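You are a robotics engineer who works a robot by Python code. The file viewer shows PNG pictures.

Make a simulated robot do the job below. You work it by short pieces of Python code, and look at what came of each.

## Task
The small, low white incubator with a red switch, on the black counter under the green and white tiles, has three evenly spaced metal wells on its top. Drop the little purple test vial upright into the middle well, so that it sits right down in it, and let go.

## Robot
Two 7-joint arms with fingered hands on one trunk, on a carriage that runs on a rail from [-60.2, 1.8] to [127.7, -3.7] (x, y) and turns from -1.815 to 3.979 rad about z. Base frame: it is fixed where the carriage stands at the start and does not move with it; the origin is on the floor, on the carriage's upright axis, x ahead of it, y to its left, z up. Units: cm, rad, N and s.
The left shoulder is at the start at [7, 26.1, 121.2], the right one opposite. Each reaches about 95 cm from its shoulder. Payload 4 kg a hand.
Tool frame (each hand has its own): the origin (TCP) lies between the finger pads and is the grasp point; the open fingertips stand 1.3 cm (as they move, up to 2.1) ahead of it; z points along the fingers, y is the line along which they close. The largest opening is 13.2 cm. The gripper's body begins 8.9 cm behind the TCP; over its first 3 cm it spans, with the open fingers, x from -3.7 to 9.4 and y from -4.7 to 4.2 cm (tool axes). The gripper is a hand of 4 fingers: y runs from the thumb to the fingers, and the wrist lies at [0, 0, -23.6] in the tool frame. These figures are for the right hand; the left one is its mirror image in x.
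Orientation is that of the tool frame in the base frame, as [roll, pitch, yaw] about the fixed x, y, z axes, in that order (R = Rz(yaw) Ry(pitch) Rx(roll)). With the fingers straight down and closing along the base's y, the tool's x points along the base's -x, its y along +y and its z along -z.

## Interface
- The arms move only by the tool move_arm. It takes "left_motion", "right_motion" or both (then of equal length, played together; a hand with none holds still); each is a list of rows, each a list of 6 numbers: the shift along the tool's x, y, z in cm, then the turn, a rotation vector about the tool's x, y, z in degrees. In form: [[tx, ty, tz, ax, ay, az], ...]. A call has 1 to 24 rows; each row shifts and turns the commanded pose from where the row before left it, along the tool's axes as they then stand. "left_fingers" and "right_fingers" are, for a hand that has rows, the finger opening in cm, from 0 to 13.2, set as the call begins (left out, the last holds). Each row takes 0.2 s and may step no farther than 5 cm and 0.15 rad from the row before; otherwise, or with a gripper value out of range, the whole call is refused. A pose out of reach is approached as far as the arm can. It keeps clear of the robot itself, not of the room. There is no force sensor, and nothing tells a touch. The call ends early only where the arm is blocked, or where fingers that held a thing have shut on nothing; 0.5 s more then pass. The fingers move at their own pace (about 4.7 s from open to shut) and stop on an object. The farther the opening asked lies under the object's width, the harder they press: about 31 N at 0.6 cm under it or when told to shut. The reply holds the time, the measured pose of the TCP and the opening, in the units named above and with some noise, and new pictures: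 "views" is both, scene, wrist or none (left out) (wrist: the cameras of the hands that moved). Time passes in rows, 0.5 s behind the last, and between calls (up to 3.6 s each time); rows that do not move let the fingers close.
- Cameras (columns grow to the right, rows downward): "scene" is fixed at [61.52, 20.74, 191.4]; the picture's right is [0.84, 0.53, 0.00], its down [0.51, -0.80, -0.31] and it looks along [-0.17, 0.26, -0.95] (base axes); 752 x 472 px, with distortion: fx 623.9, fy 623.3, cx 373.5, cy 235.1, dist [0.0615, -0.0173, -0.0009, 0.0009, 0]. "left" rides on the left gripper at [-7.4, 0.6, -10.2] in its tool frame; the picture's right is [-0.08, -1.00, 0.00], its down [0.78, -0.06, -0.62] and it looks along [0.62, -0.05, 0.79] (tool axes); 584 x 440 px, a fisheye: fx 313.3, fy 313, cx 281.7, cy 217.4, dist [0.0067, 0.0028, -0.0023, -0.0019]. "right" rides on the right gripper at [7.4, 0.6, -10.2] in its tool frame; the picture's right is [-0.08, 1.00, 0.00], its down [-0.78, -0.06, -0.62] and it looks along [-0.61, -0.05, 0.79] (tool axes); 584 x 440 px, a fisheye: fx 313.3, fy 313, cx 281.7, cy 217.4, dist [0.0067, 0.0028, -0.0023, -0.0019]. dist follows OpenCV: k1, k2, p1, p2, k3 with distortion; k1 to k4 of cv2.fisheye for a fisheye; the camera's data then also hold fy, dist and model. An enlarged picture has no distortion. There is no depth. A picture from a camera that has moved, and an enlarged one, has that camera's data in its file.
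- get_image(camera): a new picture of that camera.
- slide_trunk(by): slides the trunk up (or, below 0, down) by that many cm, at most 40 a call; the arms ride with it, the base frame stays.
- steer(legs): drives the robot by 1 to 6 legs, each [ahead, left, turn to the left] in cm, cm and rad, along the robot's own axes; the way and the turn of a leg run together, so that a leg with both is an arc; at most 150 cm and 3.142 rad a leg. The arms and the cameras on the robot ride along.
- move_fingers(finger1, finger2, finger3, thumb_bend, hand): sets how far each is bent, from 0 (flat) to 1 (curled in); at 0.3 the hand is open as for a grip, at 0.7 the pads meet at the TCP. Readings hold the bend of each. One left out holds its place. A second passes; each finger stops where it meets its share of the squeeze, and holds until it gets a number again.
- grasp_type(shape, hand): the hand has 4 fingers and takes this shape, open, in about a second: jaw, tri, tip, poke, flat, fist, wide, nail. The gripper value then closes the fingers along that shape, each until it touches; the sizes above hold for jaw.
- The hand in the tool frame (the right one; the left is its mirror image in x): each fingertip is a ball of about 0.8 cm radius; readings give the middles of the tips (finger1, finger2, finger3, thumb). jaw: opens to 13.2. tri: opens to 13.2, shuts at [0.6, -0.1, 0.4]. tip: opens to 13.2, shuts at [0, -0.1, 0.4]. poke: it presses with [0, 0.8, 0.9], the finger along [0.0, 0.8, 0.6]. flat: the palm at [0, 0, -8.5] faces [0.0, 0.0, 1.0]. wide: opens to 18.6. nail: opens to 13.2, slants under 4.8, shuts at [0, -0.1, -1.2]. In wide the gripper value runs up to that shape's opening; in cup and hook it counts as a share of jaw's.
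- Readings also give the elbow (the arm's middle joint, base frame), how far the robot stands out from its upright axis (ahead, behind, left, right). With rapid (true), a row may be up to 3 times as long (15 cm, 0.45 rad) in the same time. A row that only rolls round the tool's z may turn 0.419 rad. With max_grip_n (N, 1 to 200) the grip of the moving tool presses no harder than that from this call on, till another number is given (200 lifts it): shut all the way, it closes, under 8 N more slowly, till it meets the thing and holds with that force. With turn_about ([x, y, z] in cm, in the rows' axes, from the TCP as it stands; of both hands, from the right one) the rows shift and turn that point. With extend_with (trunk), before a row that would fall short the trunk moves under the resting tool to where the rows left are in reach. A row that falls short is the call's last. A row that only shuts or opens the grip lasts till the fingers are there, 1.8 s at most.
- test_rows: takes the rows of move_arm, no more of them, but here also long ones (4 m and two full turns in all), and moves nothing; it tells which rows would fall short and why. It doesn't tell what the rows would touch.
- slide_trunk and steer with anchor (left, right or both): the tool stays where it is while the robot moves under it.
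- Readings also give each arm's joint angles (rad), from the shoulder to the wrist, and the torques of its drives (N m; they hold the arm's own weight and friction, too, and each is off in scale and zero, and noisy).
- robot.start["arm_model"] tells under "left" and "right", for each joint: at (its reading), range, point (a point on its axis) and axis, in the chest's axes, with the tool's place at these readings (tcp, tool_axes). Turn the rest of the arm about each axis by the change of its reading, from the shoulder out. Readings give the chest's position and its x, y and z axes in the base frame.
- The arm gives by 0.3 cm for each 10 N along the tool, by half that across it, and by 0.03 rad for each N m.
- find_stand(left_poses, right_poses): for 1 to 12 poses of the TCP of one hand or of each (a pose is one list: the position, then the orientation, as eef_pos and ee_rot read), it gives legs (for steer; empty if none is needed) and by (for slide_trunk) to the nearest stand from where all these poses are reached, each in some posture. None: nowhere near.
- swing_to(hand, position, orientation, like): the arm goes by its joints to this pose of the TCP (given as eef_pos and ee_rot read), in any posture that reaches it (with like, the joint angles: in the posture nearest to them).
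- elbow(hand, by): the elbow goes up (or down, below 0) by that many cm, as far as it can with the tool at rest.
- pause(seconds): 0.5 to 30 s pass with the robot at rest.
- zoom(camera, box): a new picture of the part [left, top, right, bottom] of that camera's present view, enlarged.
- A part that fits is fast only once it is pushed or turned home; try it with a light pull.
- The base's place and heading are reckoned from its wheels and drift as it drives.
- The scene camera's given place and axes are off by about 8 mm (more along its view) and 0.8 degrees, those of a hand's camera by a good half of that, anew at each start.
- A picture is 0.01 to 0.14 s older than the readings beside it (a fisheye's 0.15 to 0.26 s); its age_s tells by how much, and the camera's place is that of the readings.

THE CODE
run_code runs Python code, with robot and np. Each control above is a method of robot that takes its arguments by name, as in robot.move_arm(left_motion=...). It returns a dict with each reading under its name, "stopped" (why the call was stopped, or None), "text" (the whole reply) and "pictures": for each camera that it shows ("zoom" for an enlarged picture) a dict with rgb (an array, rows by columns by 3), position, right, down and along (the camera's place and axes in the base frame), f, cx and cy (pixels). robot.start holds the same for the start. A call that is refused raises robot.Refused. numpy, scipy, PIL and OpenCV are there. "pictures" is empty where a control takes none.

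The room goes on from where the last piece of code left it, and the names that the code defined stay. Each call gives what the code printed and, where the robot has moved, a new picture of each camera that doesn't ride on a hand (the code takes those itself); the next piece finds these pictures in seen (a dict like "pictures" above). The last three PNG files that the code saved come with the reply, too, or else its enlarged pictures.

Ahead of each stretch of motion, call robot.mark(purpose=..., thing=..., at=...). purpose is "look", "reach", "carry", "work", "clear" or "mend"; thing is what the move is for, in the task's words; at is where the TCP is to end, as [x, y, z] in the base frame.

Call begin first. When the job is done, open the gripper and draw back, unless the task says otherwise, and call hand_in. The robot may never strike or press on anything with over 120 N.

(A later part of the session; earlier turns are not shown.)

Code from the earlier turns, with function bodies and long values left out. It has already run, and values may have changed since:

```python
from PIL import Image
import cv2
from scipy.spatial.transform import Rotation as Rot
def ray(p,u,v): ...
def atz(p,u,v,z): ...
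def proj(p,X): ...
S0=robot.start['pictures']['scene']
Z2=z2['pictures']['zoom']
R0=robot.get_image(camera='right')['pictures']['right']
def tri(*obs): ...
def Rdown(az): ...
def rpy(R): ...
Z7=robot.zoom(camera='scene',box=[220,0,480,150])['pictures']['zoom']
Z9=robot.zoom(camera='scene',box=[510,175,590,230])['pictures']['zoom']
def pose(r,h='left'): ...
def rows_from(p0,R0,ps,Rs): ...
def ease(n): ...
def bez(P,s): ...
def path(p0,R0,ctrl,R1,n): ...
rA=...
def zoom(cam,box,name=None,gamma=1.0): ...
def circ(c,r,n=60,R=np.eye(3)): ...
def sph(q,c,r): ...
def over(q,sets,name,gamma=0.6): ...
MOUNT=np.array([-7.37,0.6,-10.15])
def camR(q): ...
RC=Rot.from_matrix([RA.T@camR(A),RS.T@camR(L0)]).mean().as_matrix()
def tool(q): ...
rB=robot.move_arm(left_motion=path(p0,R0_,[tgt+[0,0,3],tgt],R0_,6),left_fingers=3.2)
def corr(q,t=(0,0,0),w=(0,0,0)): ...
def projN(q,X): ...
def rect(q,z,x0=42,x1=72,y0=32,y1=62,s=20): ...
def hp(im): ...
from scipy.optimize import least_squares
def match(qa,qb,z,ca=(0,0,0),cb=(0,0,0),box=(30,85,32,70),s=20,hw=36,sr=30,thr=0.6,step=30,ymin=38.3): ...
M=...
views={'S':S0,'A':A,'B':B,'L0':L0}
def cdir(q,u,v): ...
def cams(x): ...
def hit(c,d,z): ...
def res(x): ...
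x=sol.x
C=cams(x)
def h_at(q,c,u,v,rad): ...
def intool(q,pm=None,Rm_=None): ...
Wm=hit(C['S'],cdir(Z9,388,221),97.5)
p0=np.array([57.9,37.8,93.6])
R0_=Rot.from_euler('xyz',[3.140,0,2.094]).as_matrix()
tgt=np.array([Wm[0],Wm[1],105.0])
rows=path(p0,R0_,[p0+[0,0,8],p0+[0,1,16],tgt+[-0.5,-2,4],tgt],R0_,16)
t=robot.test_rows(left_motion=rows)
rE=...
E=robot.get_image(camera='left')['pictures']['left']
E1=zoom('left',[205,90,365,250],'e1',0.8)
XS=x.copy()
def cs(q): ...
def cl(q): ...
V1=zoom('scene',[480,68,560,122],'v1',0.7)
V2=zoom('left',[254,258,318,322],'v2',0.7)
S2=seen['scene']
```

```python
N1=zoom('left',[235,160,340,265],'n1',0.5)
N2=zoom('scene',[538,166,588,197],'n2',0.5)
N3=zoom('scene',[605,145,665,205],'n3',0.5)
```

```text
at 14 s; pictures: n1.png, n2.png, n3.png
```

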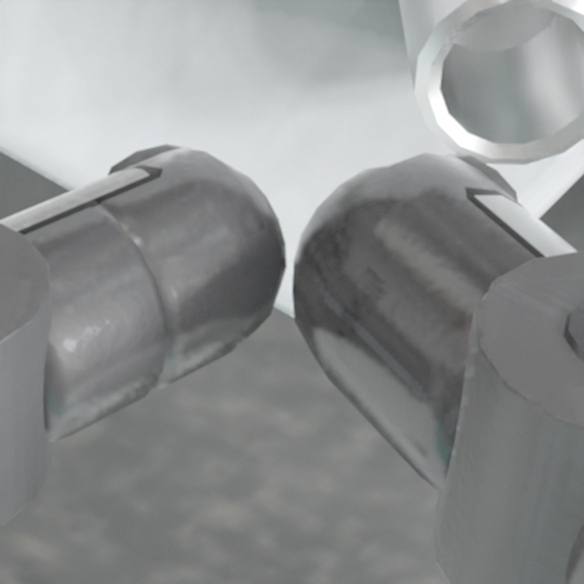

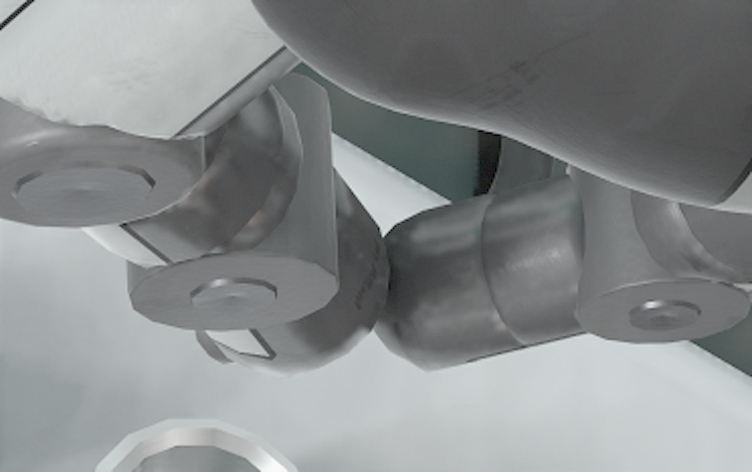

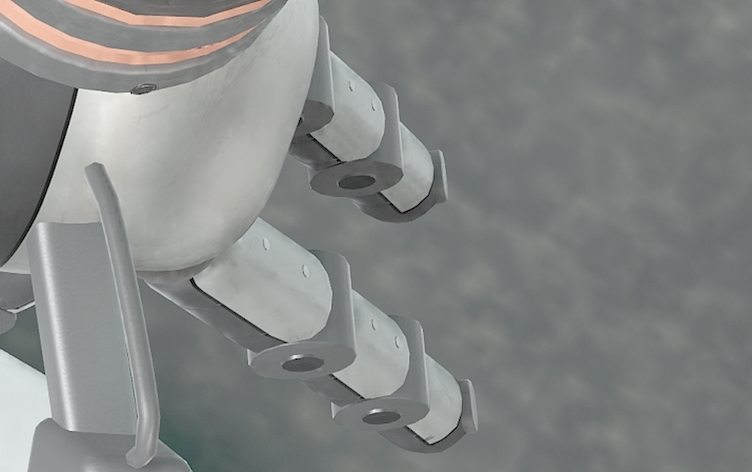

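```python
views['E']=E;names=['A','B','L0','E']
M[('S','E')]=match(S0,E,89.2,XS[0:3],XS[6:9],box=(35,95,45,98),sr=40,thr=0.55);print(len(M[('S','E')]))
wobs=[{'S':cdir(Z9,200,110),'E':cdir(E1,439.5,315.5)},{'S':cdir(Z9,388,221),'E':cdir(E1,271.5,202.5)},{'S':cdir(Z9,578,334),'E':cdir(E1,74,67)}]
def res2(y):
    xx=y[:-7];C=cams(xx);r=[res(xx)]
    for k,o in enumerate(wobs):
        X=np.r_[y[-7+2*k:-5+2*k],y[-1]]
        for n,d in o.items(): r.append(np.cross(X-C[n][0],C[n][1]@d)/0.015)
    return np.concatenate(r)
y=np.r_[XS,np.zeros(6),61.8,65.9,65.8,65.75,69.8,65.6,97.5]
sol=least_squares(res2,y,loss='soft_l1');y=sol.x;sd=np.sqrt(np.diag(np.linalg.inv(sol.jac.T@sol.jac)))
print(y[:18],y[18:-7].reshape(-1,6),y[-7:],sd[-7:],sep='\n')
XS=y[:-7].copy();RM=RC@Rot.from_rotvec(XS[9:12]).as_matrix();PM=MOUNT+RC@XS[6:9];ZC=XS[12];WELL=np.r_[y[-5:-3],y[-1]];WELLS=[np.r_[y[-7+2*k:-5+2*k],y[-1]] for k in range(3)]
C=cams(XS)
print('inner',np.linalg.norm(hit(C['E'],cdir(E1,219,202),WELL[2])-hit(C['E'],cdir(E1,324,202),WELL[2])),'outer',np.linalg.norm(hit(C['E'],cdir(E1,201,202),WELL[2])-hit(C['E'],cdir(E1,342,202),WELL[2])))
for z in (94.6,94.9,95.2): print(z,np.linalg.norm((hit(C['E'],cdir(E1,268,85),z)-WELL)[:2]),np.linalg.norm((hit(C['E'],cdir(E1,270,200),z)-WELL)[:2]))
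f1,t1=hit(C['S'],cdir(V1,406,325),ZC+.65),hit(C['S'],cdir(V1,366,150),ZC+.77)
f2,t2=hit(C['E'],cdir(V2,280,207),ZC+.65),hit(C['E'],cdir(V2,304,363),ZC+.77)
print(f1,t1,np.degrees(np.arctan2(*(f1-t1)[1::-1])),np.linalg.norm(f1-t1));print(f2,t2,np.degrees(np.arctan2(*(f2-t2)[1::-1])),np.linalg.norm(f2-t2))
print('incubator corners',[hit(C['S'],cdir(Z2,*u),94.7) for u in ((315,40),(573,188),(430,425),(168,262))])
AM=robot.start['arm_model']['left'];Q0=np.array(AM['at']);LIM=np.array(AM['range']);CH=np.array([20.22,-0.7,121.25])
def fk(q):
    P=np.array(AM['point']+[AM['tcp']],float);Ax=np.array(AM['axis'],float);Rt=np.array(AM['tool_axes']).T
    for i in range(7):
        R=Rot.from_rotvec(Ax[i]/np.linalg.norm(Ax[i])*(q[i]-Q0[i])).as_matrix()
        P[i+1:]=(P[i+1:]-P[i])@R.T+P[i];Ax[i+1:]=Ax[i+1:]@R.T;Rt=R@Rt
    return P+CH,Ax,Rt
def ik(p,R,q0,ez=None):
    def f(q):
        P,Ax,Rt=fk(q);r=[P[-1]-p,30*Rot.from_matrix(Rt.T@R).as_rotvec(),0.05*(q-q0)]
        if ez is not None:r.append([0.1*(P[3][2]-ez)])
        return np.concatenate(r)
    s=least_squares(f,np.clip(q0,LIM[:,0]+.01,LIM[:,1]-.01),bounds=(LIM[:,0],LIM[:,1]));return s.x,np.linalg.norm(s.fun[:6])
qE=np.array(rE['left_joint angles']);print(fk(qE)[0])
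def Rhor(al,pitch):
    a,b=np.radians([al,pitch]);z=np.array([np.cos(a)*np.cos(b),np.sin(a)*np.cos(b),-np.sin(b)]);yv=np.array([-np.sin(a),np.cos(a),0]);return np.c_[np.cross(yv,z),yv,z]
for ez in (118,124,128,131):
    q,e=ik(np.array([51.7,85,89.5]),Rdown(307),qE+[0,0,0,0,0,0,2.8],ez);P,Ax,_=fk(q);print('pick',ez,q,round(e,2),P[3],P[4],P[5]+6.48*Ax[5])
qp=q
for al in (30,45,60,75,90):
  for ez in (115,125,132):
    q,e=ik(np.array([65.8,65.7,99.3]),Rhor(al,5),np.array([-0.6,1.8,0.3,1.8,-1.4,-0.6,0.0]),ez);P,Ax,_=fk(q);print('ins',al,ez,q,round(e,2),P[3],P[5],P[5]+6.48*Ax[5])
```

```text
371
[ 1.157  1.483  7.191 -0.005 -0.011 -0.009 -0.367 -0.347  0.099 -0.004  0.017  0.003 90.558 58.311 37.445 94.955  0.988  0.041]
[[-0.009  0.136  0.121  0.001  0.009 -0.004]
 [-0.035  0.334 -0.211 -0.001  0.001  0.003]
 [-0.024 -2.427  0.118  0.002 -0.     0.   ]
 [ 1.956 -1.247 -0.34  -0.002 -0.002 -0.   ]]
[61.655 63.525 65.299 63.457 68.951 63.371 98.285]
[0.192 1.231 0.233 1.224 0.334 1.216 0.462]
inner 1.6960434234887702 outer 2.2775449709596964
94.6 0.6300054178634698 1.6288356683994858
94.9 0.7292524955001054 1.495257491992181
95.2 0.8285011644490552 1.361679474227536
[53.663 79.359 91.208] [51.189 82.208 91.328] -49.043933642649755 3.775442413129902
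[53.413 79.577 91.208] [50.827 82.539 91.328] -48.88318670940388 3.934181945703202
incubator corners [array([58.739, 69.579, 94.7  ]), array([72.081, 69.437, 94.7  ]), array([71.833, 56.09 , 94.7  ]), array([58.459, 56.429, 94.7  ])]
[[ 27.22   18.09  121.25 ]
 [ 27.22   25.4   121.25 ]
 [ 27.925  36.385 123.217]
 [ 32.683  61.827 127.703]
 [ 42.316  67.151 128.418]
 [ 65.655  65.758 128.75 ]
 [ 65.661  65.754 123.25 ]
 [ 65.667  65.727 105.12 ]]
pick 118 [-0.76   1.465  0.626  0.792 -1.529  1.42  -0.204] 0.0 [ 27.608  62.65  117.975] [ 32.171  72.583 116.513] [ 46.832  89.27  113.13 ]
pick 124 [-1.152  1.502  0.89   0.792 -1.404  1.365 -0.21 ] 0.03 [ 27.886  62.743 119.388] [ 32.414  72.663 117.733] [ 46.836  89.265 113.132]
pick 128 [-1.152  1.503  0.888  0.79  -1.402  1.365 -0.211] 0.05 [ 27.933  62.743 119.404] [ 32.452  72.666 117.749] [ 46.857  89.281 113.134]
pick 131 [-1.152  1.504  0.886  0.789 -1.4    1.365 -0.211] 0.07 [ 27.969  62.743 119.416] [ 32.481  72.669 117.761] [ 46.872  89.292 113.136]
ins 30 115 [-1.152  1.112  0.544  2.001 -0.879 -0.784 -2.532] 0.02 [ 14.568  59.531 112.683] [ 45.43   53.923 101.351] [43.174 56.902 96.057]
ins 30 125 [-1.152  1.116  0.542  2.    -0.878 -0.788 -2.531] 0.08 [ 14.671  59.58  112.725] [ 45.495  53.898 101.326] [43.235 56.885 96.038]
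ins 30 132 [-1.152  1.118  0.54   2.    -0.878 -0.79  -2.53 ] 0.13 [ 14.745  59.614 112.755] [ 45.541  53.881 101.308] [43.278 56.872 96.023]
ins 45 115 [-1.102  1.324  0.36   2.089 -0.618 -1.285 -2.576] 0.0 [ 21.389  61.807 115.011] [ 49.156  49.053 101.358] [46.362 51.173 95.908]
ins 45 125 [-1.152  1.35   0.39   2.089 -0.61  -1.303 -2.55 ] 0.09 [ 21.993  62.018 115.751] [ 49.241  49.    101.314] [46.351 51.224 95.957]
ins 45 132 [-1.152  1.354  0.387  2.088 -0.608 -1.307 -2.547] 0.15 [ 22.141  62.048 115.813] [ 49.304  48.96  101.28 ] [46.403 51.195 95.934]
ins 60 115 [-0.258  1.456 -0.499  2.101 -0.376 -1.679 -2.561] 0.0 [ 28.415  62.248 114.987] [ 54.03   45.313 101.358] [50.716 46.682 95.961]
ins 60 125 [ 1.712  1.516 -2.566  2.119 -0.285 -1.721 -2.406] 0.01 [ 31.282  62.516 119.184] [ 54.047  45.306 101.358] [50.073 47.115 96.57 ]
ins 60 132 [-0.883  2.183 -0.346  2.194  0.084 -1.74  -1.779] 0.0 [ 44.971  56.506 132.008] [ 54.03   45.313 101.354] [ 48.481  48.382 100.019]
ins 75 115 [-1.152  1.926  0.237  2.113  0.202 -1.956 -2.114] 0.1 [ 40.913  60.088 124.013] [ 59.633  43.012 101.437] [54.202 44.168 98.098]
ins 75 125 [-1.115  1.966  0.175  2.118  0.242 -1.948 -2.067] 0.0 [ 41.899  59.588 125.013] [ 59.709  42.961 101.356] [54.134 44.177 98.284]
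ins 75 132 [-0.99   2.294 -0.149  2.167  0.508 -1.802 -1.723] 0.0 [ 49.234  53.652 132.003] [ 59.708  42.962 101.354] [ 53.499  44.536 100.375]
ins 90 115 [-1.152  2.155  0.24   2.035  0.693 -1.999 -1.895] 0.12 [ 47.789  56.082 127.076] [ 65.714  42.205 101.471] [59.572 42.03  99.412]
ins 90 125 [-1.152  2.163  0.234  2.033  0.702 -1.995 -1.888] 0.02 [ 48.025  55.903 127.177] [ 65.785  42.168 101.376] [59.628 41.993 99.365]
ins 90 132 [-1.061  2.406 -0.01   2.06   0.905 -1.799 -1.697] 0.0 [ 52.835  50.436 131.996] [ 65.8    42.16  101.354] [ 59.371  42.089 100.544]
at 14 s; pictures: none, as the robot has not moved
```

```python
M0={k:v.copy() for k,v in M.items()}
XS=np.r_[x,np.zeros(6)];C=cams(XS)
for (a,b),m in M0.items():
    Pa,Pb=hit(C[a],m[:,:3],XS[12])[:,:2],hit(C[b],m[:,3:],XS[12])[:,:2]
    H,ok=cv2.findHomography(Pa,Pb,cv2.RANSAC,0.12);ok=ok.ravel()>0;M[(a,b)]=m[ok];print(a,b,len(m),ok.sum(),np.median(Pb-Pa,0))
y=np.r_[XS,61.8,65.9,65.8,65.75,69.8,65.6,97.5]
sol=least_squares(res2,y);y=sol.x;sd=np.sqrt(np.diag(np.linalg.inv(sol.jac.T@sol.jac)))
print(y[:18],y[18:-7].reshape(-1,6),y[-7:],sd[-7:],np.sqrt(np.mean(sol.fun**2)),sep='\n')
XS=y[:-7].copy();RM=RC@Rot.from_rotvec(XS[9:12]).as_matrix();PM=MOUNT+RC@XS[6:9];ZC=XS[12];WELL=np.r_[y[-5:-3],y[-1]];WELLS=[np.r_[y[-7+2*k:-5+2*k],y[-1]] for k in range(3)]
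C=cams(XS)
print('inner',np.linalg.norm(hit(C['E'],cdir(E1,219,202),WELL[2])-hit(C['E'],cdir(E1,324,202),WELL[2])),'outer',np.linalg.norm(hit(C['E'],cdir(E1,201,202),WELL[2])-hit(C['E'],cdir(E1,342,202),WELL[2])))
for z in (94.6,94.9,95.2): print(z,np.linalg.norm((hit(C['E'],cdir(E1,268,85),z)-WELL)[:2]),np.linalg.norm((hit(C['E'],cdir(E1,270,200),z)-WELL)[:2]))
f1,t1=hit(C['S'],cdir(V1,406,325),ZC+.65),hit(C['S'],cdir(V1,366,150),ZC+.77)
f2,t2=hit(C['E'],cdir(V2,280,207),ZC+.65),hit(C['E'],cdir(V2,304,363),ZC+.77)
print(f1,t1,np.degrees(np.arctan2(*(f1-t1)[1::-1])),np.linalg.norm(f1-t1));print(f2,t2,np.degrees(np.arctan2(*(f2-t2)[1::-1])),np.linalg.norm(f2-t2))
print('incubator corners',[hit(C['S'],cdir(Z2,*u),94.7) for u in ((315,40),(573,188),(430,425),(168,262))])
print('pot',hit(C['S'],cdir(Z7,370,258),95),[hit(C['S'],cdir(Z7,355,69),z) for z in (112,114)],hit(C['S'],cdir(Z7,497,165),95),hit(C['S'],cdir(Z7,228,165),95))
print('spout',[hit(C['S'],cdir(Z7,628,50),z) for z in (104,108,112)])
R1=robot.get_image(camera='right')['pictures']['right'];Image.fromarray(R1['rgb']).resize((1168,880),Image.LANCZOS).save('r.png')
print('right floor corner',atz(R0,127,155,0),atz(R0,108,153,0),atz(R0,75,0,0),atz(R0,198,400,0))
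V4=zoom('left',[420,280,584,440],'v4',0.7)
```

```text
A B 208 195 [-0.001 -0.001]
S A 331 330 [0.    0.001]
S B 150 149 [0.003 0.003]
S L0 228 223 [-0.001 -0.002]
S E 371 343 [0.095 0.107]
[ 0.18  -0.005  0.699 -0.007 -0.005 -0.    -0.312 -0.337  0.127 -0.003  0.012  0.009 88.948 57.996 37.806 93.733  0.011  0.022]
[[ 0.001  0.121 -0.098  0.001  0.007 -0.004]
 [-0.011 -0.08   0.064 -0.002 -0.001  0.004]
 [-0.014 -0.066  0.081  0.002 -0.002  0.001]
 [ 0.022  0.016 -0.057 -0.001 -0.003 -0.   ]]
[61.886 66.171 65.854 66.067 69.835 65.94  97.321]
[0.082 0.098 0.081 0.1   0.082 0.102 0.105]
0.3874713831785999
inner 1.853263651705349 outer 2.4886692749737023
94.6 1.1315947289334476 1.186157977755405
94.9 1.2303307455929104 1.0531329102316644
95.2 1.3290694732727126 0.9201120231661402
[53.376 83.482 89.598] [50.713 86.61  89.718] -49.590591966108875 4.110200577924664
[53.071 83.744 89.598] [50.275 87.005 89.718] -49.38183238473262 4.297111796424457
incubator corners [array([58.823, 72.103, 94.7  ]), array([73.158, 71.841, 94.7  ]), array([72.754, 57.499, 94.7  ]), array([58.387, 57.98 , 94.7  ])]
pot [26.461 67.106 95.   ] [array([ 26.02 ,  67.731, 112.   ]), array([ 26.923,  66.545, 114.   ])] [29.493 76.662 95.   ] [15.577 67.88  95.   ]
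spout [array([ 34.795,  81.786, 104.   ]), array([ 36.029,  78.984, 108.   ]), array([ 37.263,  76.182, 112.   ])]
right floor corner [ 72.62  -61.849   0.   ] [ 70.292 -70.792   0.   ] [  5.42  -66.835   0.   ] [ 354.73 -110.68   -0.  ]
at 14 s; pictures: r.png, v4.png
```

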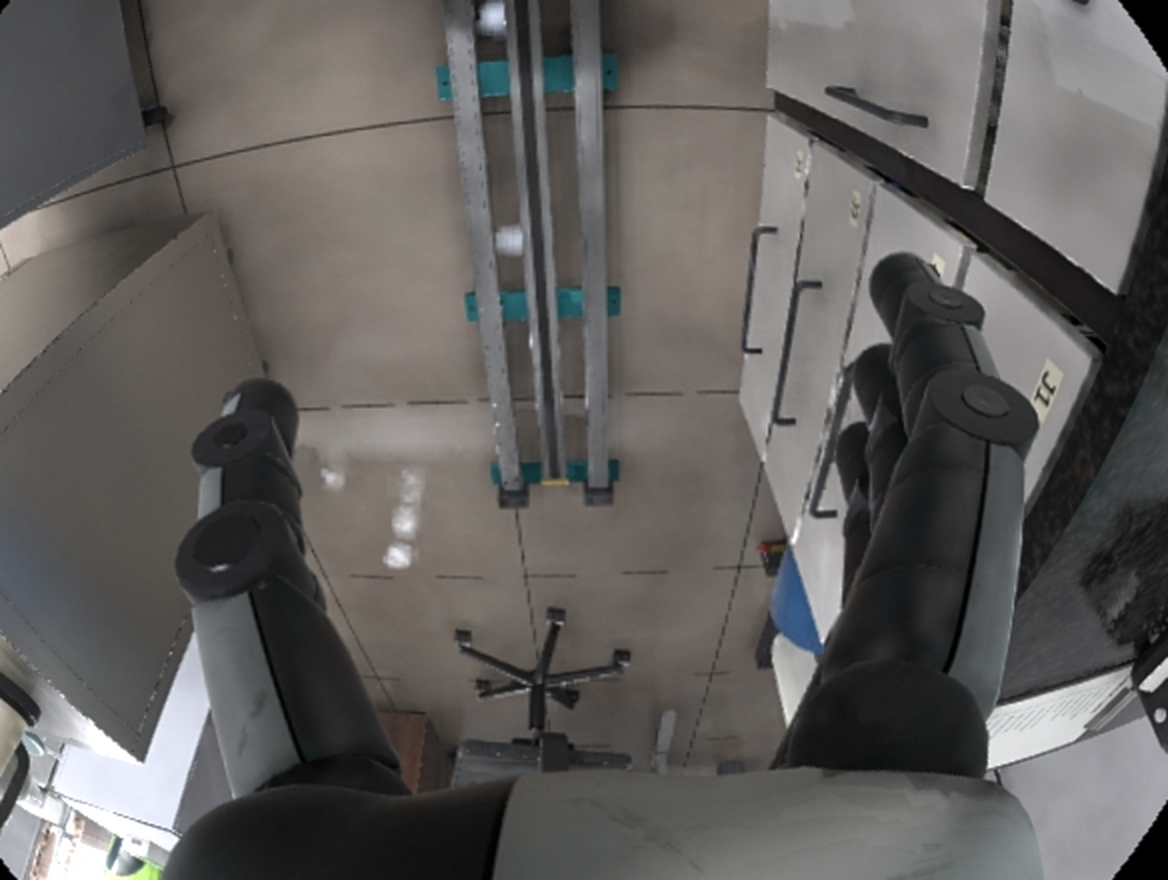

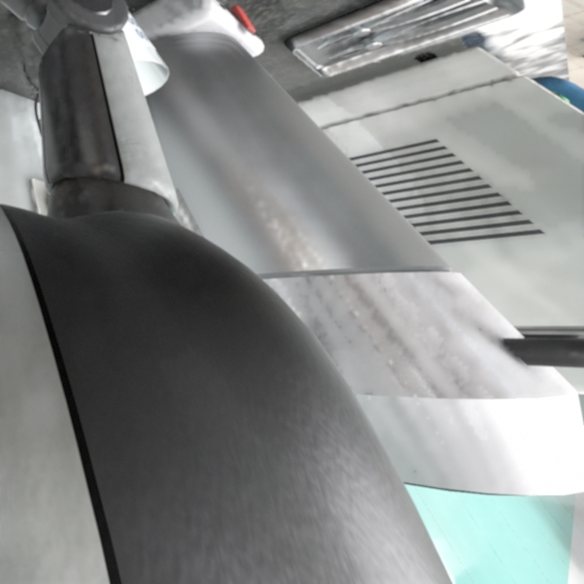

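```python
o,d=ray(cl(V4),480,492);print('pot top',o+d*(26-o[0])/d[0]);o,d=ray(cl(V4),380,398);print('rim',o+d*(30.5-o[0])/d[0])
CH0=np.array([20.22,-0.7,121.25])
def dcyl(X,c,r,top):
    h=np.linalg.norm(X[:,:2]-c,axis=1)-r;v=X[:,2]-top;return np.where((h>0)&(v>0),np.hypot(h,v),np.maximum(h,v))
def clear(q):
    P,Ax,_=fk(q);br=P[5]+6.48*Ax[5];out={}
    segs=[(P[2],P[3],5.5),(P[3]-3*Ax[3],P[3]+3*Ax[3],6),(P[3],P[4],5.5),(P[4],br,4.5),(br,P[5],5),(P[5],P[5]+0.55*(P[7]-P[5]),4.8)]
    for n,f in (('pot',lambda X:dcyl(X,[22.3,73.5],8.5,120)),('spout',lambda X:dcyl(X,[36,78],3,112)),('beaker',lambda X:dcyl(X,[39.5,73.5],4.6,102)),('wall',lambda X:97.5-X[:,1]),('top',lambda X:X[:,2]-89)):
        out[n]=round(float(min((f(np.linspace(a,b,8))-r).min() for a,b,r in segs)),1)
    return out
CH=CH0;print('now',clear(qE))
for sh in (15,20,25):
  for up in (0,):
    CH=CH0+[sh,-0.03*sh,up];print('shift',sh,up)
    for ez in (112,118,124):
        q,e=ik(np.array([51.3,85.8,89.5]),Rdown(310),qE+[0,0,0,0,0,0,2.8],ez);P,Ax,_=fk(q);print('  pick',q,round(e,2),P[3],clear(q))
    for al in (20,35,50,65):
      for ez in (112,122):
        q,e=ik(np.array([65.8,66,99.3]),Rhor(al,6),np.array([-1.0,1.8,0.2,2.2,-0.3,-1.2,-2.0]),ez);P,Ax,_=fk(q);print('  ins',al,q,round(e,2),P[3],clear(q))
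CH=CH0
```

```text
pot top [ 26.     71.227 121.137]
rim [ 30.5    71.648 118.035]
now {'pot': 2.2, 'spout': 12.2, 'beaker': 18.3, 'wall': 20.4, 'top': 22.0}
shift 15 0
  pick [-0.943  1.094  1.269  0.994 -1.947  1.64  -0.326] 0.0 [ 31.067  59.425 112.004] {'pot': -1.7, 'spout': -4.5, 'beaker': 4.3, 'wall': 3.3, 'top': 6.3}
  pick [-1.152  1.131  1.258  0.982 -1.754  1.532 -0.299] 0.02 [ 30.564  59.929 115.003] {'pot': -2.2, 'spout': -2.9, 'beaker': 6.7, 'wall': 3.2, 'top': 6.3}
  pick [-1.152  1.132  1.257  0.98  -1.753  1.532 -0.3  ] 0.05 [ 30.609  59.947 115.021] {'pot': -2.2, 'spout': -2.9, 'beaker': 6.7, 'wall': 3.1, 'top': 6.3}
  ins 20 [-1.152  0.514  1.041  2.101 -2.527  0.002 -1.09 ] 2.64 [ 14.43   45.618 107.145] {'pot': 6.7, 'spout': 10.2, 'beaker': 3.3, 'wall': 31.2, 'top': 5.7}
  ins 20 [-1.152  0.515  1.042  2.101 -2.532  0.002 -1.084] 2.64 [ 14.446  45.645 107.153] {'pot': 6.7, 'spout': 10.2, 'beaker': 3.3, 'wall': 31.1, 'top': 5.7}
  ins 35 [-1.152  0.513  0.731  2.158 -1.017 -0.414 -2.72 ] 0.02 [ 14.438  45.046 106.327] {'pot': 9.9, 'spout': 17.2, 'beaker': 10.2, 'wall': 32.8, 'top': 1.9}
  ins 35 [-1.152  0.514  0.73   2.158 -1.017 -0.415 -2.72 ] 0.05 [ 14.462  45.087 106.337] {'pot': 9.9, 'spout': 17.2, 'beaker': 10.2, 'wall': 32.7, 'top': 1.9}
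  ins 50 [-1.152  0.686  0.539  2.269 -0.841 -0.978 -2.848] 0.03 [ 17.901  49.797 107.48 ] {'pot': 7.5, 'spout': 19.8, 'beaker': 14.5, 'wall': 34.8, 'top': 1.6}
  ins 50 [-1.152  0.69   0.537  2.269 -0.84  -0.982 -2.847] 0.08 [ 17.979  49.891 107.512] {'pot': 7.4, 'spout': 19.7, 'beaker': 14.5, 'wall': 34.8, 'top': 1.6}
  ins 65 [-1.152  1.012  0.365  2.311 -0.671 -1.578 -2.733] 0.01 [ 26.222  57.134 110.924] {'pot': 1.4, 'spout': 12.0, 'beaker': 9.2, 'wall': 32.9, 'top': 1.9}
  ins 65 [-1.152  1.02   0.361  2.31  -0.668 -1.587 -2.728] 0.11 [ 26.457  57.282 111.024] {'pot': 1.4, 'spout': 11.8, 'beaker': 9.1, 'wall': 32.7, 'top': 1.8}
shift 20 0
  pick [-1.035  1.017  1.362  1.016 -1.938  1.639 -0.394] 0.0 [ 32.93   58.097 112.005] {'pot': -0.3, 'spout': -3.8, 'beaker': 4.3, 'wall': 3.7, 'top': 6.3}
  pick [-1.152  1.036  1.339  1.007 -1.818  1.57  -0.376] 0.02 [ 32.542  58.405 113.926] {'pot': -0.7, 'spout': -3.2, 'beaker': 5.8, 'wall': 3.6, 'top': 6.3}
  pick [-1.152  1.037  1.338  1.005 -1.818  1.571 -0.377] 0.05 [ 32.582  58.426 113.942] {'pot': -0.6, 'spout': -3.2, 'beaker': 5.8, 'wall': 3.6, 'top': 6.3}
  ins 20 [-0.879  2.088 -1.268  2.002 -1.004 -2.007 -1.286] 0.18 [ 59.996  58.674 130.616] {'pot': 8.2, 'spout': 7.2, 'beaker': 0.4, 'wall': 28.6, 'top': 6.4}
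  ins 20 [-0.876  2.09  -1.271  2.005 -1.005 -2.007 -1.285] 0.08 [ 60.021  58.64  130.707] {'pot': 8.2, 'spout': 7.2, 'beaker': 0.5, 'wall': 28.6, 'top': 6.5}
  ins 35 [-1.152  0.323  0.865  2.14  -1.263 -0.18  -2.504] 0.02 [ 16.455  38.887 105.329] {'pot': 12.9, 'spout': 16.0, 'beaker': 9.0, 'wall': 32.8, 'top': 2.6}
  ins 35 [-1.152  0.324  0.866  2.139 -1.267 -0.179 -2.5  ] 0.04 [ 16.463  38.909 105.335] {'pot': 12.9, 'spout': 15.9, 'beaker': 9.0, 'wall': 32.7, 'top': 2.6}
  ins 50 [-1.152  0.436  0.632  2.288 -0.905 -0.743 -2.902] 0.02 [ 18.1    42.206 105.519] {'pot': 14.3, 'spout': 22.8, 'beaker': 15.6, 'wall': 34.8, 'top': 1.5}
  ins 50 [-1.152  0.438  0.632  2.288 -0.904 -0.745 -2.901] 0.06 [ 18.129  42.264 105.531] {'pot': 14.3, 'spout': 22.8, 'beaker': 15.6, 'wall': 34.8, 'top': 1.5}
  ins 65 [-1.152  0.718  0.44   2.345 -0.805 -1.357 -2.857] 0.03 [ 23.524  50.306 107.598] {'pot': 6.8, 'spout': 19.1, 'beaker': 14.2, 'wall': 36.3, 'top': 1.6}
  ins 65 [-1.152  0.723  0.437  2.344 -0.803 -1.364 -2.854] 0.11 [ 23.656  50.457 107.653] {'pot': 6.7, 'spout': 18.9, 'beaker': 14.1, 'wall': 36.3, 'top': 1.6}
shift 25 0
  pick [-1.094  0.946  1.434  1.015 -1.939  1.639 -0.477] 0.0 [ 35.274  56.678 112.007] {'pot': 1.5, 'spout': -2.8, 'beaker': 4.3, 'wall': 4.2, 'top': 6.3}
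  pick [-1.152  0.954  1.413  1.009 -1.873  1.602 -0.466] 0.02 [ 35.038  56.838 113.06 ] {'pot': 1.3, 'spout': -2.8, 'beaker': 5.1, 'wall': 4.1, 'top': 6.3}
  pick [-1.152  0.956  1.413  1.007 -1.872  1.602 -0.467] 0.06 [ 35.074  56.861 113.076] {'pot': 1.3, 'spout': -2.8, 'beaker': 5.1, 'wall': 4.1, 'top': 6.3}
  ins 20 [-0.662  1.982 -1.488  1.957 -1.141 -2.007 -1.336] 0.18 [ 59.837  60.053 130.58 ] {'pot': 8.1, 'spout': 7.1, 'beaker': 0.3, 'wall': 28.5, 'top': 6.4}
  ins 20 [-0.661  1.985 -1.491  1.96  -1.142 -2.007 -1.335] 0.08 [ 59.871  60.02  130.675] {'pot': 8.1, 'spout': 7.2, 'beaker': 0.3, 'wall': 28.6, 'top': 6.5}
  ins 35 [-1.152  0.18   1.015  2.156 -1.551  0.001 -2.202] 1.54 [ 19.832  33.922 105.02 ] {'pot': 14.5, 'spout': 15.9, 'beaker': 8.9, 'wall': 33.2, 'top': 5.0}
  ins 35 [-1.152  0.181  1.02   2.156 -1.583  0.004 -2.167] 1.54 [ 19.835  33.965 105.037] {'pot': 14.4, 'spout': 15.8, 'beaker': 8.8, 'wall': 33.2, 'top': 5.1}
  ins 50 [-1.152  0.214  0.744  2.281 -0.964 -0.497 -2.899] 0.01 [ 20.304  34.643 104.519] {'pot': 19.8, 'spout': 22.7, 'beaker': 15.6, 'wall': 34.8, 'top': 1.5}
  ins 50 [-1.152  0.215  0.744  2.281 -0.963 -0.497 -2.899] 0.03 [ 20.31   34.667 104.522] {'pot': 19.7, 'spout': 22.8, 'beaker': 15.6, 'wall': 34.8, 'top': 1.5}
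  ins 65 [-1.152  0.424  0.542  2.363 -0.888 -1.086 -2.94 ] 0.03 [ 22.896  41.466 105.258] {'pot': 15.2, 'spout': 25.5, 'beaker': 18.3, 'wall': 36.3, 'top': 1.5}
  ins 65 [-1.152  0.427  0.541  2.363 -0.887 -1.09  -2.94 ] 0.07 [ 22.939  41.557 105.275] {'pot': 15.1, 'spout': 25.5, 'beaker': 18.4, 'wall': 36.3, 'top': 1.5}
at 14 s; pictures: none, as the robot has not moved
```

```python
def swiv(P):
    u=P[5]-P[1];u/=np.linalg.norm(u);up=np.array([0,0,1.])-u[2]*u;up/=np.linalg.norm(up);l=np.cross(up,u);e=P[3]-P[1]
    return np.degrees(np.arctan2(e@l,e@up))
def iks(p,R,q0,sw):
    def f(q):
        P,Ax,Rt=fk(q);return np.concatenate([P[-1]-p,30*Rot.from_matrix(Rt.T@R).as_rotvec(),0.01*(q-q0),[0.05*(swiv(P)-sw)]])
    s=least_squares(f,np.clip(q0,LIM[:,0]+.01,LIM[:,1]-.01),bounds=(LIM[:,0],LIM[:,1]));return s.x,np.linalg.norm(s.fun[:6])
CH=CH0
for r_ in (robot.start,rA,rB,rE):print(swiv(fk(np.array(r_['left_joint angles']))[0]))
for sh in (0,12):
    CH=CH0+[sh,-0.03*sh,0];print('shift',sh)
    for sw in (30,15,0,-15,-30):
        q,e=iks(np.array([51.3,85.8,89.5]),Rdown(310),np.array([-0.9,2.1,0.0,0.9,-0.5,1.2,0]),sw);P,Ax,_=fk(q);print('  pick',round(swiv(P)),q,round(e,2),P[3],clear(q))
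    for al in (35,50,65,80):
      for sw in (45,30,15,0):
        q,e=iks(np.array([65.8,66,99.3]),Rhor(al,6),np.array([-0.9,2.2,-0.3,2.2,0.1,-1.7,-1.8]),sw);P,Ax,_=fk(q);print('  ins',al,round(swiv(P)),q,round(e,2),P[3],clear(q))
CH=CH0
```

```text
71.62513411502127
75.82930106938251
68.19895549939375
83.59695199368119
shift 0
  pick 30 [-0.525  1.897 -0.745  0.894 -0.319  0.993 -0.447] 0.0 [ 34.2    61.376 128.695] {'pot': 3.3, 'spout': 2.9, 'beaker': 7.6, 'wall': 4.0, 'top': 6.3}
  pick 15 [-0.681  1.999 -0.843  0.966  0.001  0.933 -0.593] 0.0 [ 37.244  60.272 130.298] {'pot': 6.1, 'spout': 3.2, 'beaker': 7.6, 'wall': 4.9, 'top': 6.3}
  pick 0 [-0.827  2.094 -0.931  1.039  0.309  0.912 -0.753] 0.0 [ 40.591  58.932 131.01 ] {'pot': 8.4, 'spout': 3.3, 'beaker': 7.6, 'wall': 5.9, 'top': 6.3}
  pick -15 [-0.969  2.181 -1.008  1.102  0.594  0.933 -0.906] 0.0 [ 43.998  57.449 130.725] {'pot': 10.0, 'spout': 3.3, 'beaker': 7.6, 'wall': 6.7, 'top': 6.3}
  pick -30 [-1.113  2.259 -1.08   1.149  0.851  0.994 -1.033] 0.0 [ 47.197  55.935 129.432] {'pot': 11.1, 'spout': 3.3, 'beaker': 7.6, 'wall': 6.7, 'top': 6.3}
  ins 35 45 [ 0.101  1.819 -1.163  2.053 -0.691 -1.259 -2.073] 0.0 [ 27.822  62.23  127.702] {'pot': 0.4, 'spout': 8.5, 'beaker': 6.1, 'wall': 29.0, 'top': 4.7}
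  ins 35 30 [-0.413  1.972 -0.825  2.065 -0.622 -1.385 -1.865] 0.0 [ 34.16   60.604 131.784] {'pot': 5.4, 'spout': 10.7, 'beaker': 6.6, 'wall': 30.1, 'top': 5.9}
  ins 35 15 [-0.68   2.154 -0.742  2.081 -0.532 -1.497 -1.651] 0.0 [ 40.814  57.669 134.377] {'pot': 10.8, 'spout': 12.9, 'beaker': 6.5, 'wall': 32.4, 'top': 6.6}
  ins 35 0 [-0.867  2.341 -0.749  2.101 -0.426 -1.589 -1.429] 0.0 [ 47.332  53.62  135.305] {'pot': 12.4, 'spout': 13.3, 'beaker': 6.5, 'wall': 32.8, 'top': 6.6}
  ins 50 45 [-0.541  1.866 -0.542  2.143 -0.323 -1.573 -2.094] 0.0 [ 34.302  61.526 127.822] {'pot': 3.0, 'spout': 10.7, 'beaker': 10.3, 'wall': 29.2, 'top': 4.5}
  ins 50 30 [-0.724  2.076 -0.519  2.165 -0.215 -1.615 -1.855] 0.0 [ 40.31   58.754 131.954] {'pot': 10.4, 'spout': 14.6, 'beaker': 11.9, 'wall': 31.5, 'top': 6.0}
  ins 50 15 [-0.849  2.286 -0.559  2.187 -0.105 -1.63  -1.613] 0.0 [ 46.388  54.611 134.583] {'pot': 17.1, 'spout': 18.8, 'beaker': 12.6, 'wall': 34.8, 'top': 6.6}
  ins 50 0 [-0.961  2.493 -0.622  2.209  0.002 -1.618 -1.371] 0.0 [ 52.12   49.372 135.524] {'pot': 18.3, 'spout': 19.7, 'beaker': 12.7, 'wall': 34.8, 'top': 6.6}
  ins 65 45 [-0.893  1.992 -0.156  2.166  0.076 -1.795 -2.01 ] 0.0 [ 40.684  59.607 128.107] {'pot': 7.7, 'spout': 14.6, 'beaker': 14.7, 'wall': 30.7, 'top': 5.0}
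  ins 65 30 [-0.901  2.21  -0.288  2.194  0.22  -1.744 -1.774] 0.0 [ 45.956  55.831 132.265] {'pot': 15.5, 'spout': 19.9, 'beaker': 17.3, 'wall': 34.0, 'top': 6.5}
  ins 65 15 [-0.946  2.427 -0.391  2.217  0.342 -1.659 -1.551] 0.0 [ 51.107  50.726 134.903] {'pot': 23.2, 'spout': 24.9, 'beaker': 18.3, 'wall': 36.3, 'top': 6.6}
  ins 65 5 [-0.987  2.566 -0.455  2.229  0.406 -1.588 -1.411] 0.03 [ 54.231  46.848 135.7  ] {'pot': 24.5, 'spout': 25.5, 'beaker': 18.3, 'wall': 36.3, 'top': 6.6}
  ins 80 45 [-1.051  2.113  0.076  2.114  0.479 -1.914 -1.917] 0.0 [ 45.642  57.195 128.188] {'pot': 12.6, 'spout': 17.0, 'beaker': 18.5, 'wall': 32.8, 'top': 5.6}
  ins 80 30 [-0.998  2.321 -0.104  2.14   0.637 -1.787 -1.723] 0.0 [ 50.06   52.878 132.282] {'pot': 19.9, 'spout': 24.1, 'beaker': 20.9, 'wall': 36.6, 'top': 6.6}
  ins 80 15 [-1.004  2.532 -0.238  2.158  0.76  -1.629 -1.555] 0.0 [ 54.268  47.339 134.869] {'pot': 27.3, 'spout': 28.0, 'beaker': 20.9, 'wall': 37.1, 'top': 6.6}
  ins 80 13 [-1.008  2.566 -0.259  2.161  0.775 -1.6   -1.529] 0.06 [ 54.902  46.369 135.123] {'pot': 28.4, 'spout': 28.0, 'beaker': 20.9, 'wall': 37.1, 'top': 6.6}
shift 12
  pick 30 [ 0.183  1.93  -1.43   1.081 -0.406  0.903 -0.561] 0.0 [ 37.805  61.019 131.344] {'pot': 6.0, 'spout': 3.4, 'beaker': 7.6, 'wall': 4.7, 'top': 6.3}
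  pick 15 [-0.153  1.986 -1.357  1.156 -0.058  0.826 -0.747] 0.0 [ 41.754  60.374 133.229] {'pot': 8.8, 'spout': 3.7, 'beaker': 7.6, 'wall': 5.9, 'top': 6.3}
  pick 0 [-0.436  2.05  -1.312  1.233  0.287  0.799 -0.955] 0.0 [ 46.075  59.509 134.031] {'pot': 10.6, 'spout': 3.5, 'beaker': 7.6, 'wall': 6.7, 'top': 6.3}
  pick -15 [-0.684  2.114 -1.284  1.299  0.605  0.826 -1.149] 0.0 [ 50.468  58.486 133.63 ] {'pot': 11.6, 'spout': 3.0, 'beaker': 7.6, 'wall': 6.7, 'top': 6.3}
  pick -30 [-0.91   2.176 -1.272  1.346  0.881  0.903 -1.304] 0.0 [ 54.595  57.383 132.02 ] {'pot': 11.5, 'spout': 2.8, 'beaker': 7.6, 'wall': 6.7, 'top': 6.3}
  ins 35 45 [ 1.043  2.035 -2.142  2.144 -1.019 -1.137 -2.077] 0.0 [ 26.     59.542 127.013] {'pot': 1.0, 'spout': 10.3, 'beaker': 6.5, 'wall': 31.2, 'top': 4.6}
  ins 35 30 [ 0.516  1.97  -1.805  2.151 -0.961 -1.329 -1.918] 0.0 [ 32.832  60.559 131.049] {'pot': 4.1, 'spout': 10.4, 'beaker': 6.5, 'wall': 30.4, 'top': 5.6}
  ins 35 15 [-0.058  1.992 -1.423  2.162 -0.878 -1.514 -1.751] 0.0 [ 40.413  60.314 133.607] {'pot': 8.7, 'spout': 11.6, 'beaker': 6.6, 'wall': 30.4, 'top': 6.6}
  ins 35 0 [-0.518  2.09  -1.161  2.178 -0.77  -1.685 -1.568] 0.0 [ 48.23   58.822 134.518] {'pot': 12.3, 'spout': 13.3, 'beaker': 6.4, 'wall': 31.4, 'top': 6.6}
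  ins 50 45 [ 0.761  1.874 -1.933  2.269 -0.67  -1.529 -2.176] 0.0 [ 32.693  61.483 126.513] {'pot': 2.0, 'spout': 10.1, 'beaker': 9.9, 'wall': 29.7, 'top': 4.1}
  ins 50 30 [ 0.01   1.903 -1.354  2.285 -0.581 -1.654 -1.956] 0.0 [ 39.813  61.263 130.521] {'pot': 8.4, 'spout': 12.2, 'beaker': 11.0, 'wall': 30.0, 'top': 5.3}
  ins 50 15 [-0.491  2.035 -1.027  2.305 -0.47  -1.759 -1.722] 0.0 [ 47.397  59.56  133.08 ] {'pot': 15.0, 'spout': 16.0, 'beaker': 12.2, 'wall': 31.2, 'top': 6.6}
  ins 50 0 [-0.793  2.207 -0.906  2.331 -0.34  -1.836 -1.473] 0.0 [ 54.934  56.481 134.014] {'pot': 18.2, 'spout': 19.4, 'beaker': 12.6, 'wall': 33.9, 'top': 6.6}
  ins 65 45 [-0.115  1.798 -1.072  2.343 -0.269 -1.87  -2.068] 0.0 [ 41.369  61.966 126.755] {'pot': 6.6, 'spout': 12.8, 'beaker': 12.9, 'wall': 29.2, 'top': 4.7}
  ins 65 30 [-0.581  1.983 -0.758  2.373 -0.121 -1.895 -1.804] 0.0 [ 48.232  60.045 130.833] {'pot': 14.6, 'spout': 17.4, 'beaker': 16.0, 'wall': 30.6, 'top': 6.3}
  ins 65 15 [-0.799  2.189 -0.691  2.403  0.026 -1.881 -1.542] 0.0 [ 55.216  56.567 133.441] {'pot': 22.9, 'spout': 22.7, 'beaker': 18.2, 'wall': 33.6, 'top': 6.6}
  ins 65 0 [-0.952  2.397 -0.694  2.429  0.158 -1.83  -1.288] 0.0 [ 61.843  51.76  134.389] {'pot': 24.7, 'spout': 25.5, 'beaker': 18.3, 'wall': 36.3, 'top': 6.6}
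  ins 80 38 [-0.765  2.006 -0.408  2.376  0.297 -2.007 -1.757] 0.14 [ 51.405  59.349 129.786] {'pot': 16.8, 'spout': 19.1, 'beaker': 19.6, 'wall': 31.0, 'top': 6.7}
  ins 80 30 [-0.825  2.131 -0.42   2.393  0.391 -1.959 -1.62 ] 0.0 [ 54.914  57.289 131.838] {'pot': 21.4, 'spout': 23.4, 'beaker': 20.9, 'wall': 32.8, 'top': 6.6}
  ins 80 15 [-0.912  2.352 -0.465  2.416  0.527 -1.831 -1.403] 0.0 [ 60.901  52.485 134.484] {'pot': 29.5, 'spout': 28.0, 'beaker': 20.9, 'wall': 37.1, 'top': 6.6}
  ins 80 0 [-0.999  2.566 -0.523  2.431  0.622 -1.677 -1.213] 0.0 [ 66.258  46.646 135.412] {'pot': 31.0, 'spout': 28.0, 'beaker': 20.9, 'wall': 37.1, 'top': 6.6}
at 14 s; pictures: none, as the robot has not moved
```

```python
def fitc(P):
    P=np.array(P)[:,:2];A_=np.c_[2*P,np.ones(len(P))];s=np.linalg.lstsq(A_,(P**2).sum(1),rcond=None)[0];return s[:2],np.sqrt(s[2]+s[:2]@s[:2])
print('base',fitc([hit(C['S'],cdir(Z7,*u),ZC) for u in ((541,332),(553,360),(575,375),(602,380),(630,374),(655,355))]))
for z in (99,100,101,102):print(z,fitc([hit(C['S'],cdir(Z7,*u),z) for u in ((537,222),(697,215),(620,149),(612,288))]))
ax=(f1-t1)/np.linalg.norm(f1-t1);VF=(f1+f2)/2;VG=VF-2.7*ax;print('foot',VF,'grip',VG,ax)
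AZ=310.5;Rp=Rdown(AZ)
pre=np.array([VG[0]+1.0,VG[1]+0.3,98.0])
for sw in (15,5):
    qP,e=iks(pre,Rp,np.array([-0.7,2.1,-0.8,1.0,0.1,1.2,-0.6]),sw);print(qP,e)
    for s in np.linspace(0,1,11):
        q=qE+(qP-qE)*s;P,Ax,Rt_=fk(q)
        pts=np.array([P[7]+Rt_@np.array(v) for v in ([-2.3,10.4,-1.2],[2.3,10.4,-1.2],[0,0,.5],[-8.4,.6,-11])])
        print(round(s,1),P[7],round(np.degrees(np.arccos(-Rt_[2,2])),1),P[3],clear(q),'fing-beaker',(dcyl(pts,[39.3,73.6],4.5,101.5)-1).min().round(1),'maxy',pts[:,1].max().round(1),'minz',pts[:,2].min().round(1))
print('plug',[hit(C['S'],cdir(S0,663,30),z) for z in (100,104,108)],'cord',[hit(C['S'],cdir(S0,*u),89.3) for u in ((557,135),(570,112),(600,98),(630,85))])
```

```text
base (array([39.192, 73.788]), np.float64(3.8826642960092683))
99 (array([38.578, 75.052]), np.float64(4.636089366917972))
100 (array([38.828, 74.463]), np.float64(4.585552763320251))
101 (array([39.079, 73.874]), np.float64(4.535016159721508))
102 (array([39.329, 73.285]), np.float64(4.48447955612343))
foot [53.224 83.613 89.598] grip [51.474 85.668 89.676] [ 0.648 -0.761 -0.029]
[-0.531  2.105 -0.96   0.956 -0.011  1.069 -0.562] 2.745067301369693e-06
code24:14: RuntimeWarning: invalid value encountered in arccos
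  print(round(s,1),P[7],round(np.degrees(np.arccos(-Rt_[2,2])),1),P[3],clear(q),'fing-beaker',(dcyl(pts,[39.3,73.6],4.5,101.5)-1).min().round(1),'maxy',pts[:,1].max().round(1),'minz',pts[:,2].min().round(1))
0.0 [ 65.667  65.727 105.12 ] nan [ 32.683  61.827 127.703] {'pot': 2.2, 'spout': 12.2, 'beaker': 18.3, 'wall': 20.4, 'top': 22.0} fing-beaker 22.2 maxy 72.9 minz 104.6
0.1 [ 64.715  65.225 102.508] 5.4 [ 33.206  61.617 128.387] {'pot': 2.8, 'spout': 12.8, 'beaker': 19.0, 'wall': 19.2, 'top': 19.3} fing-beaker 21.3 maxy 74.4 minz 102.0
0.2 [ 63.633  65.243 100.265] 9.8 [ 33.706  61.391 129.058] {'pot': 3.4, 'spout': 12.9, 'beaker': 18.3, 'wall': 17.8, 'top': 16.9} fing-beaker 20.2 maxy 75.6 minz 99.6
0.3 [62.484 65.827 98.378] 13.2 [ 34.184  61.15  129.726] {'pot': 4.1, 'spout': 12.6, 'beaker': 16.5, 'wall': 16.2, 'top': 14.9} fing-beaker 17.1 maxy 76.5 minz 97.1
0.4 [61.292 67.011 96.845] 15.3 [ 34.643  60.892 130.397] {'pot': 4.9, 'spout': 12.4, 'beaker': 14.6, 'wall': 14.4, 'top': 13.3} fing-beaker 12.6 maxy 77.6 minz 95.4
0.5 [60.055 68.815 95.683] 16.1 [ 35.087  60.613 131.078] {'pot': 5.8, 'spout': 11.4, 'beaker': 12.8, 'wall': 12.6, 'top': 12.1} fing-beaker 8.4 maxy 78.9 minz 94.6
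0.6 [58.748 71.237 94.94 ] 15.5 [ 35.52   60.31  131.775] {'pot': 6.8, 'spout': 10.4, 'beaker': 11.1, 'wall': 10.8, 'top': 11.4} fing-beaker 4.9 maxy 80.6 minz 94.5
0.7 [57.344 74.247 94.692] 13.6 [ 35.949  59.981 132.493] {'pot': 7.9, 'spout': 9.4, 'beaker': 9.7, 'wall': 9.0, 'top': 11.2} fing-beaker 2.3 maxy 84.7 minz 94.2
0.8 [55.824 77.78  95.042] 10.3 [ 36.379  59.619 133.233] {'pot': 9.1, 'spout': 8.9, 'beaker': 8.9, 'wall': 7.4, 'top': 11.7} fing-beaker 1.0 maxy 88.0 minz 94.6
0.9 [54.191 81.734 96.107] 5.7 [ 36.817  59.22  133.998] {'pot': 9.7, 'spout': 8.9, 'beaker': 8.9, 'wall': 5.9, 'top': 12.9} fing-beaker 1.0 maxy 90.4 minz 95.6
1.0 [52.474 85.968 98.   ] nan [ 37.269  58.78  134.787] {'pot': 10.2, 'spout': 9.8, 'beaker': 10.1, 'wall': 4.6, 'top': 14.8} fing-beaker 2.3 maxy 92.0 minz 97.5
[-0.626  2.163 -1.029  1.002  0.18   1.052 -0.659] 2.4837223419991733e-06
0.0 [ 65.667  65.727 105.12 ] nan [ 32.683  61.827 127.703] {'pot': 2.2, 'spout': 12.2, 'beaker': 18.3, 'wall': 20.4, 'top': 22.0} fing-beaker 22.2 maxy 72.9 minz 104.6
0.1 [ 64.597  64.744 102.255] 6.3 [ 33.346  61.57  128.505] {'pot': 2.9, 'spout': 12.9, 'beaker': 19.1, 'wall': 19.4, 'top': 19.0} fing-beaker 21.3 maxy 73.8 minz 101.8
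0.2 [63.386 64.363 99.824] 11.6 [ 34.001  61.288 129.28 ] {'pot': 3.7, 'spout': 13.0, 'beaker': 18.2, 'wall': 18.1, 'top': 16.4} fing-beaker 20.3 maxy 74.7 minz 98.9
0.3 [62.134 64.647 97.801] 15.7 [ 34.65   60.981 130.037] {'pot': 4.6, 'spout': 12.8, 'beaker': 16.3, 'wall': 16.6, 'top': 14.2} fing-beaker 16.8 maxy 75.3 minz 96.1
0.4 [60.884 65.645 96.167] 18.3 [ 35.295  60.646 130.784] {'pot': 5.6, 'spout': 12.4, 'beaker': 14.4, 'wall': 14.9, 'top': 12.5} fing-beaker 12.2 maxy 76.2 minz 94.2
0.5 [59.635 67.391 94.93 ] 19.3 [ 35.942  60.281 131.53 ] {'pot': 6.7, 'spout': 11.3, 'beaker': 12.5, 'wall': 13.1, 'top': 11.2} fing-beaker 7.8 maxy 77.5 minz 93.4
0.6 [58.353 69.89  94.145] 18.6 [ 36.595  59.88  132.279] {'pot': 8.0, 'spout': 10.1, 'beaker': 10.7, 'wall': 11.3, 'top': 10.4} fing-beaker 4.3 maxy 79.7 minz 93.4
0.7 [57.001 73.107 93.913] 16.2 [ 37.263  59.439 133.035] {'pot': 9.3, 'spout': 9.2, 'beaker': 9.2, 'wall': 9.5, 'top': 10.3} fing-beaker 1.8 maxy 83.9 minz 93.4
0.8 [55.556 76.959 94.373] 12.2 [ 37.951  58.952 133.8  ] {'pot': 10.3, 'spout': 8.5, 'beaker': 8.3, 'wall': 7.8, 'top': 11.0} fing-beaker 0.6 maxy 87.4 minz 93.9
0.9 [54.029 81.31  95.684] 6.8 [ 38.668  58.413 134.573] {'pot': 10.8, 'spout': 8.6, 'beaker': 8.6, 'wall': 6.4, 'top': 12.4} fing-beaker 0.7 maxy 90.2 minz 95.2
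1.0 [52.474 85.968 98.   ] nan [ 39.42   57.815 135.351] {'pot': 11.0, 'spout': 9.4, 'beaker': 10.1, 'wall': 5.2, 'top': 14.8} fing-beaker 2.3 maxy 92.0 minz 97.5
plug [array([ 67.05 , 101.524, 100.   ]), array([ 66.808,  97.975, 104.   ]), array([ 66.565,  94.427, 108.   ])] cord [array([61.247, 81.58 , 89.3  ]), array([61.077, 86.868, 89.3  ]), array([64.321, 92.207, 89.3  ]), array([67.682, 97.401, 89.3  ])]
at 14 s; pictures: none, as the robot has not moved
```

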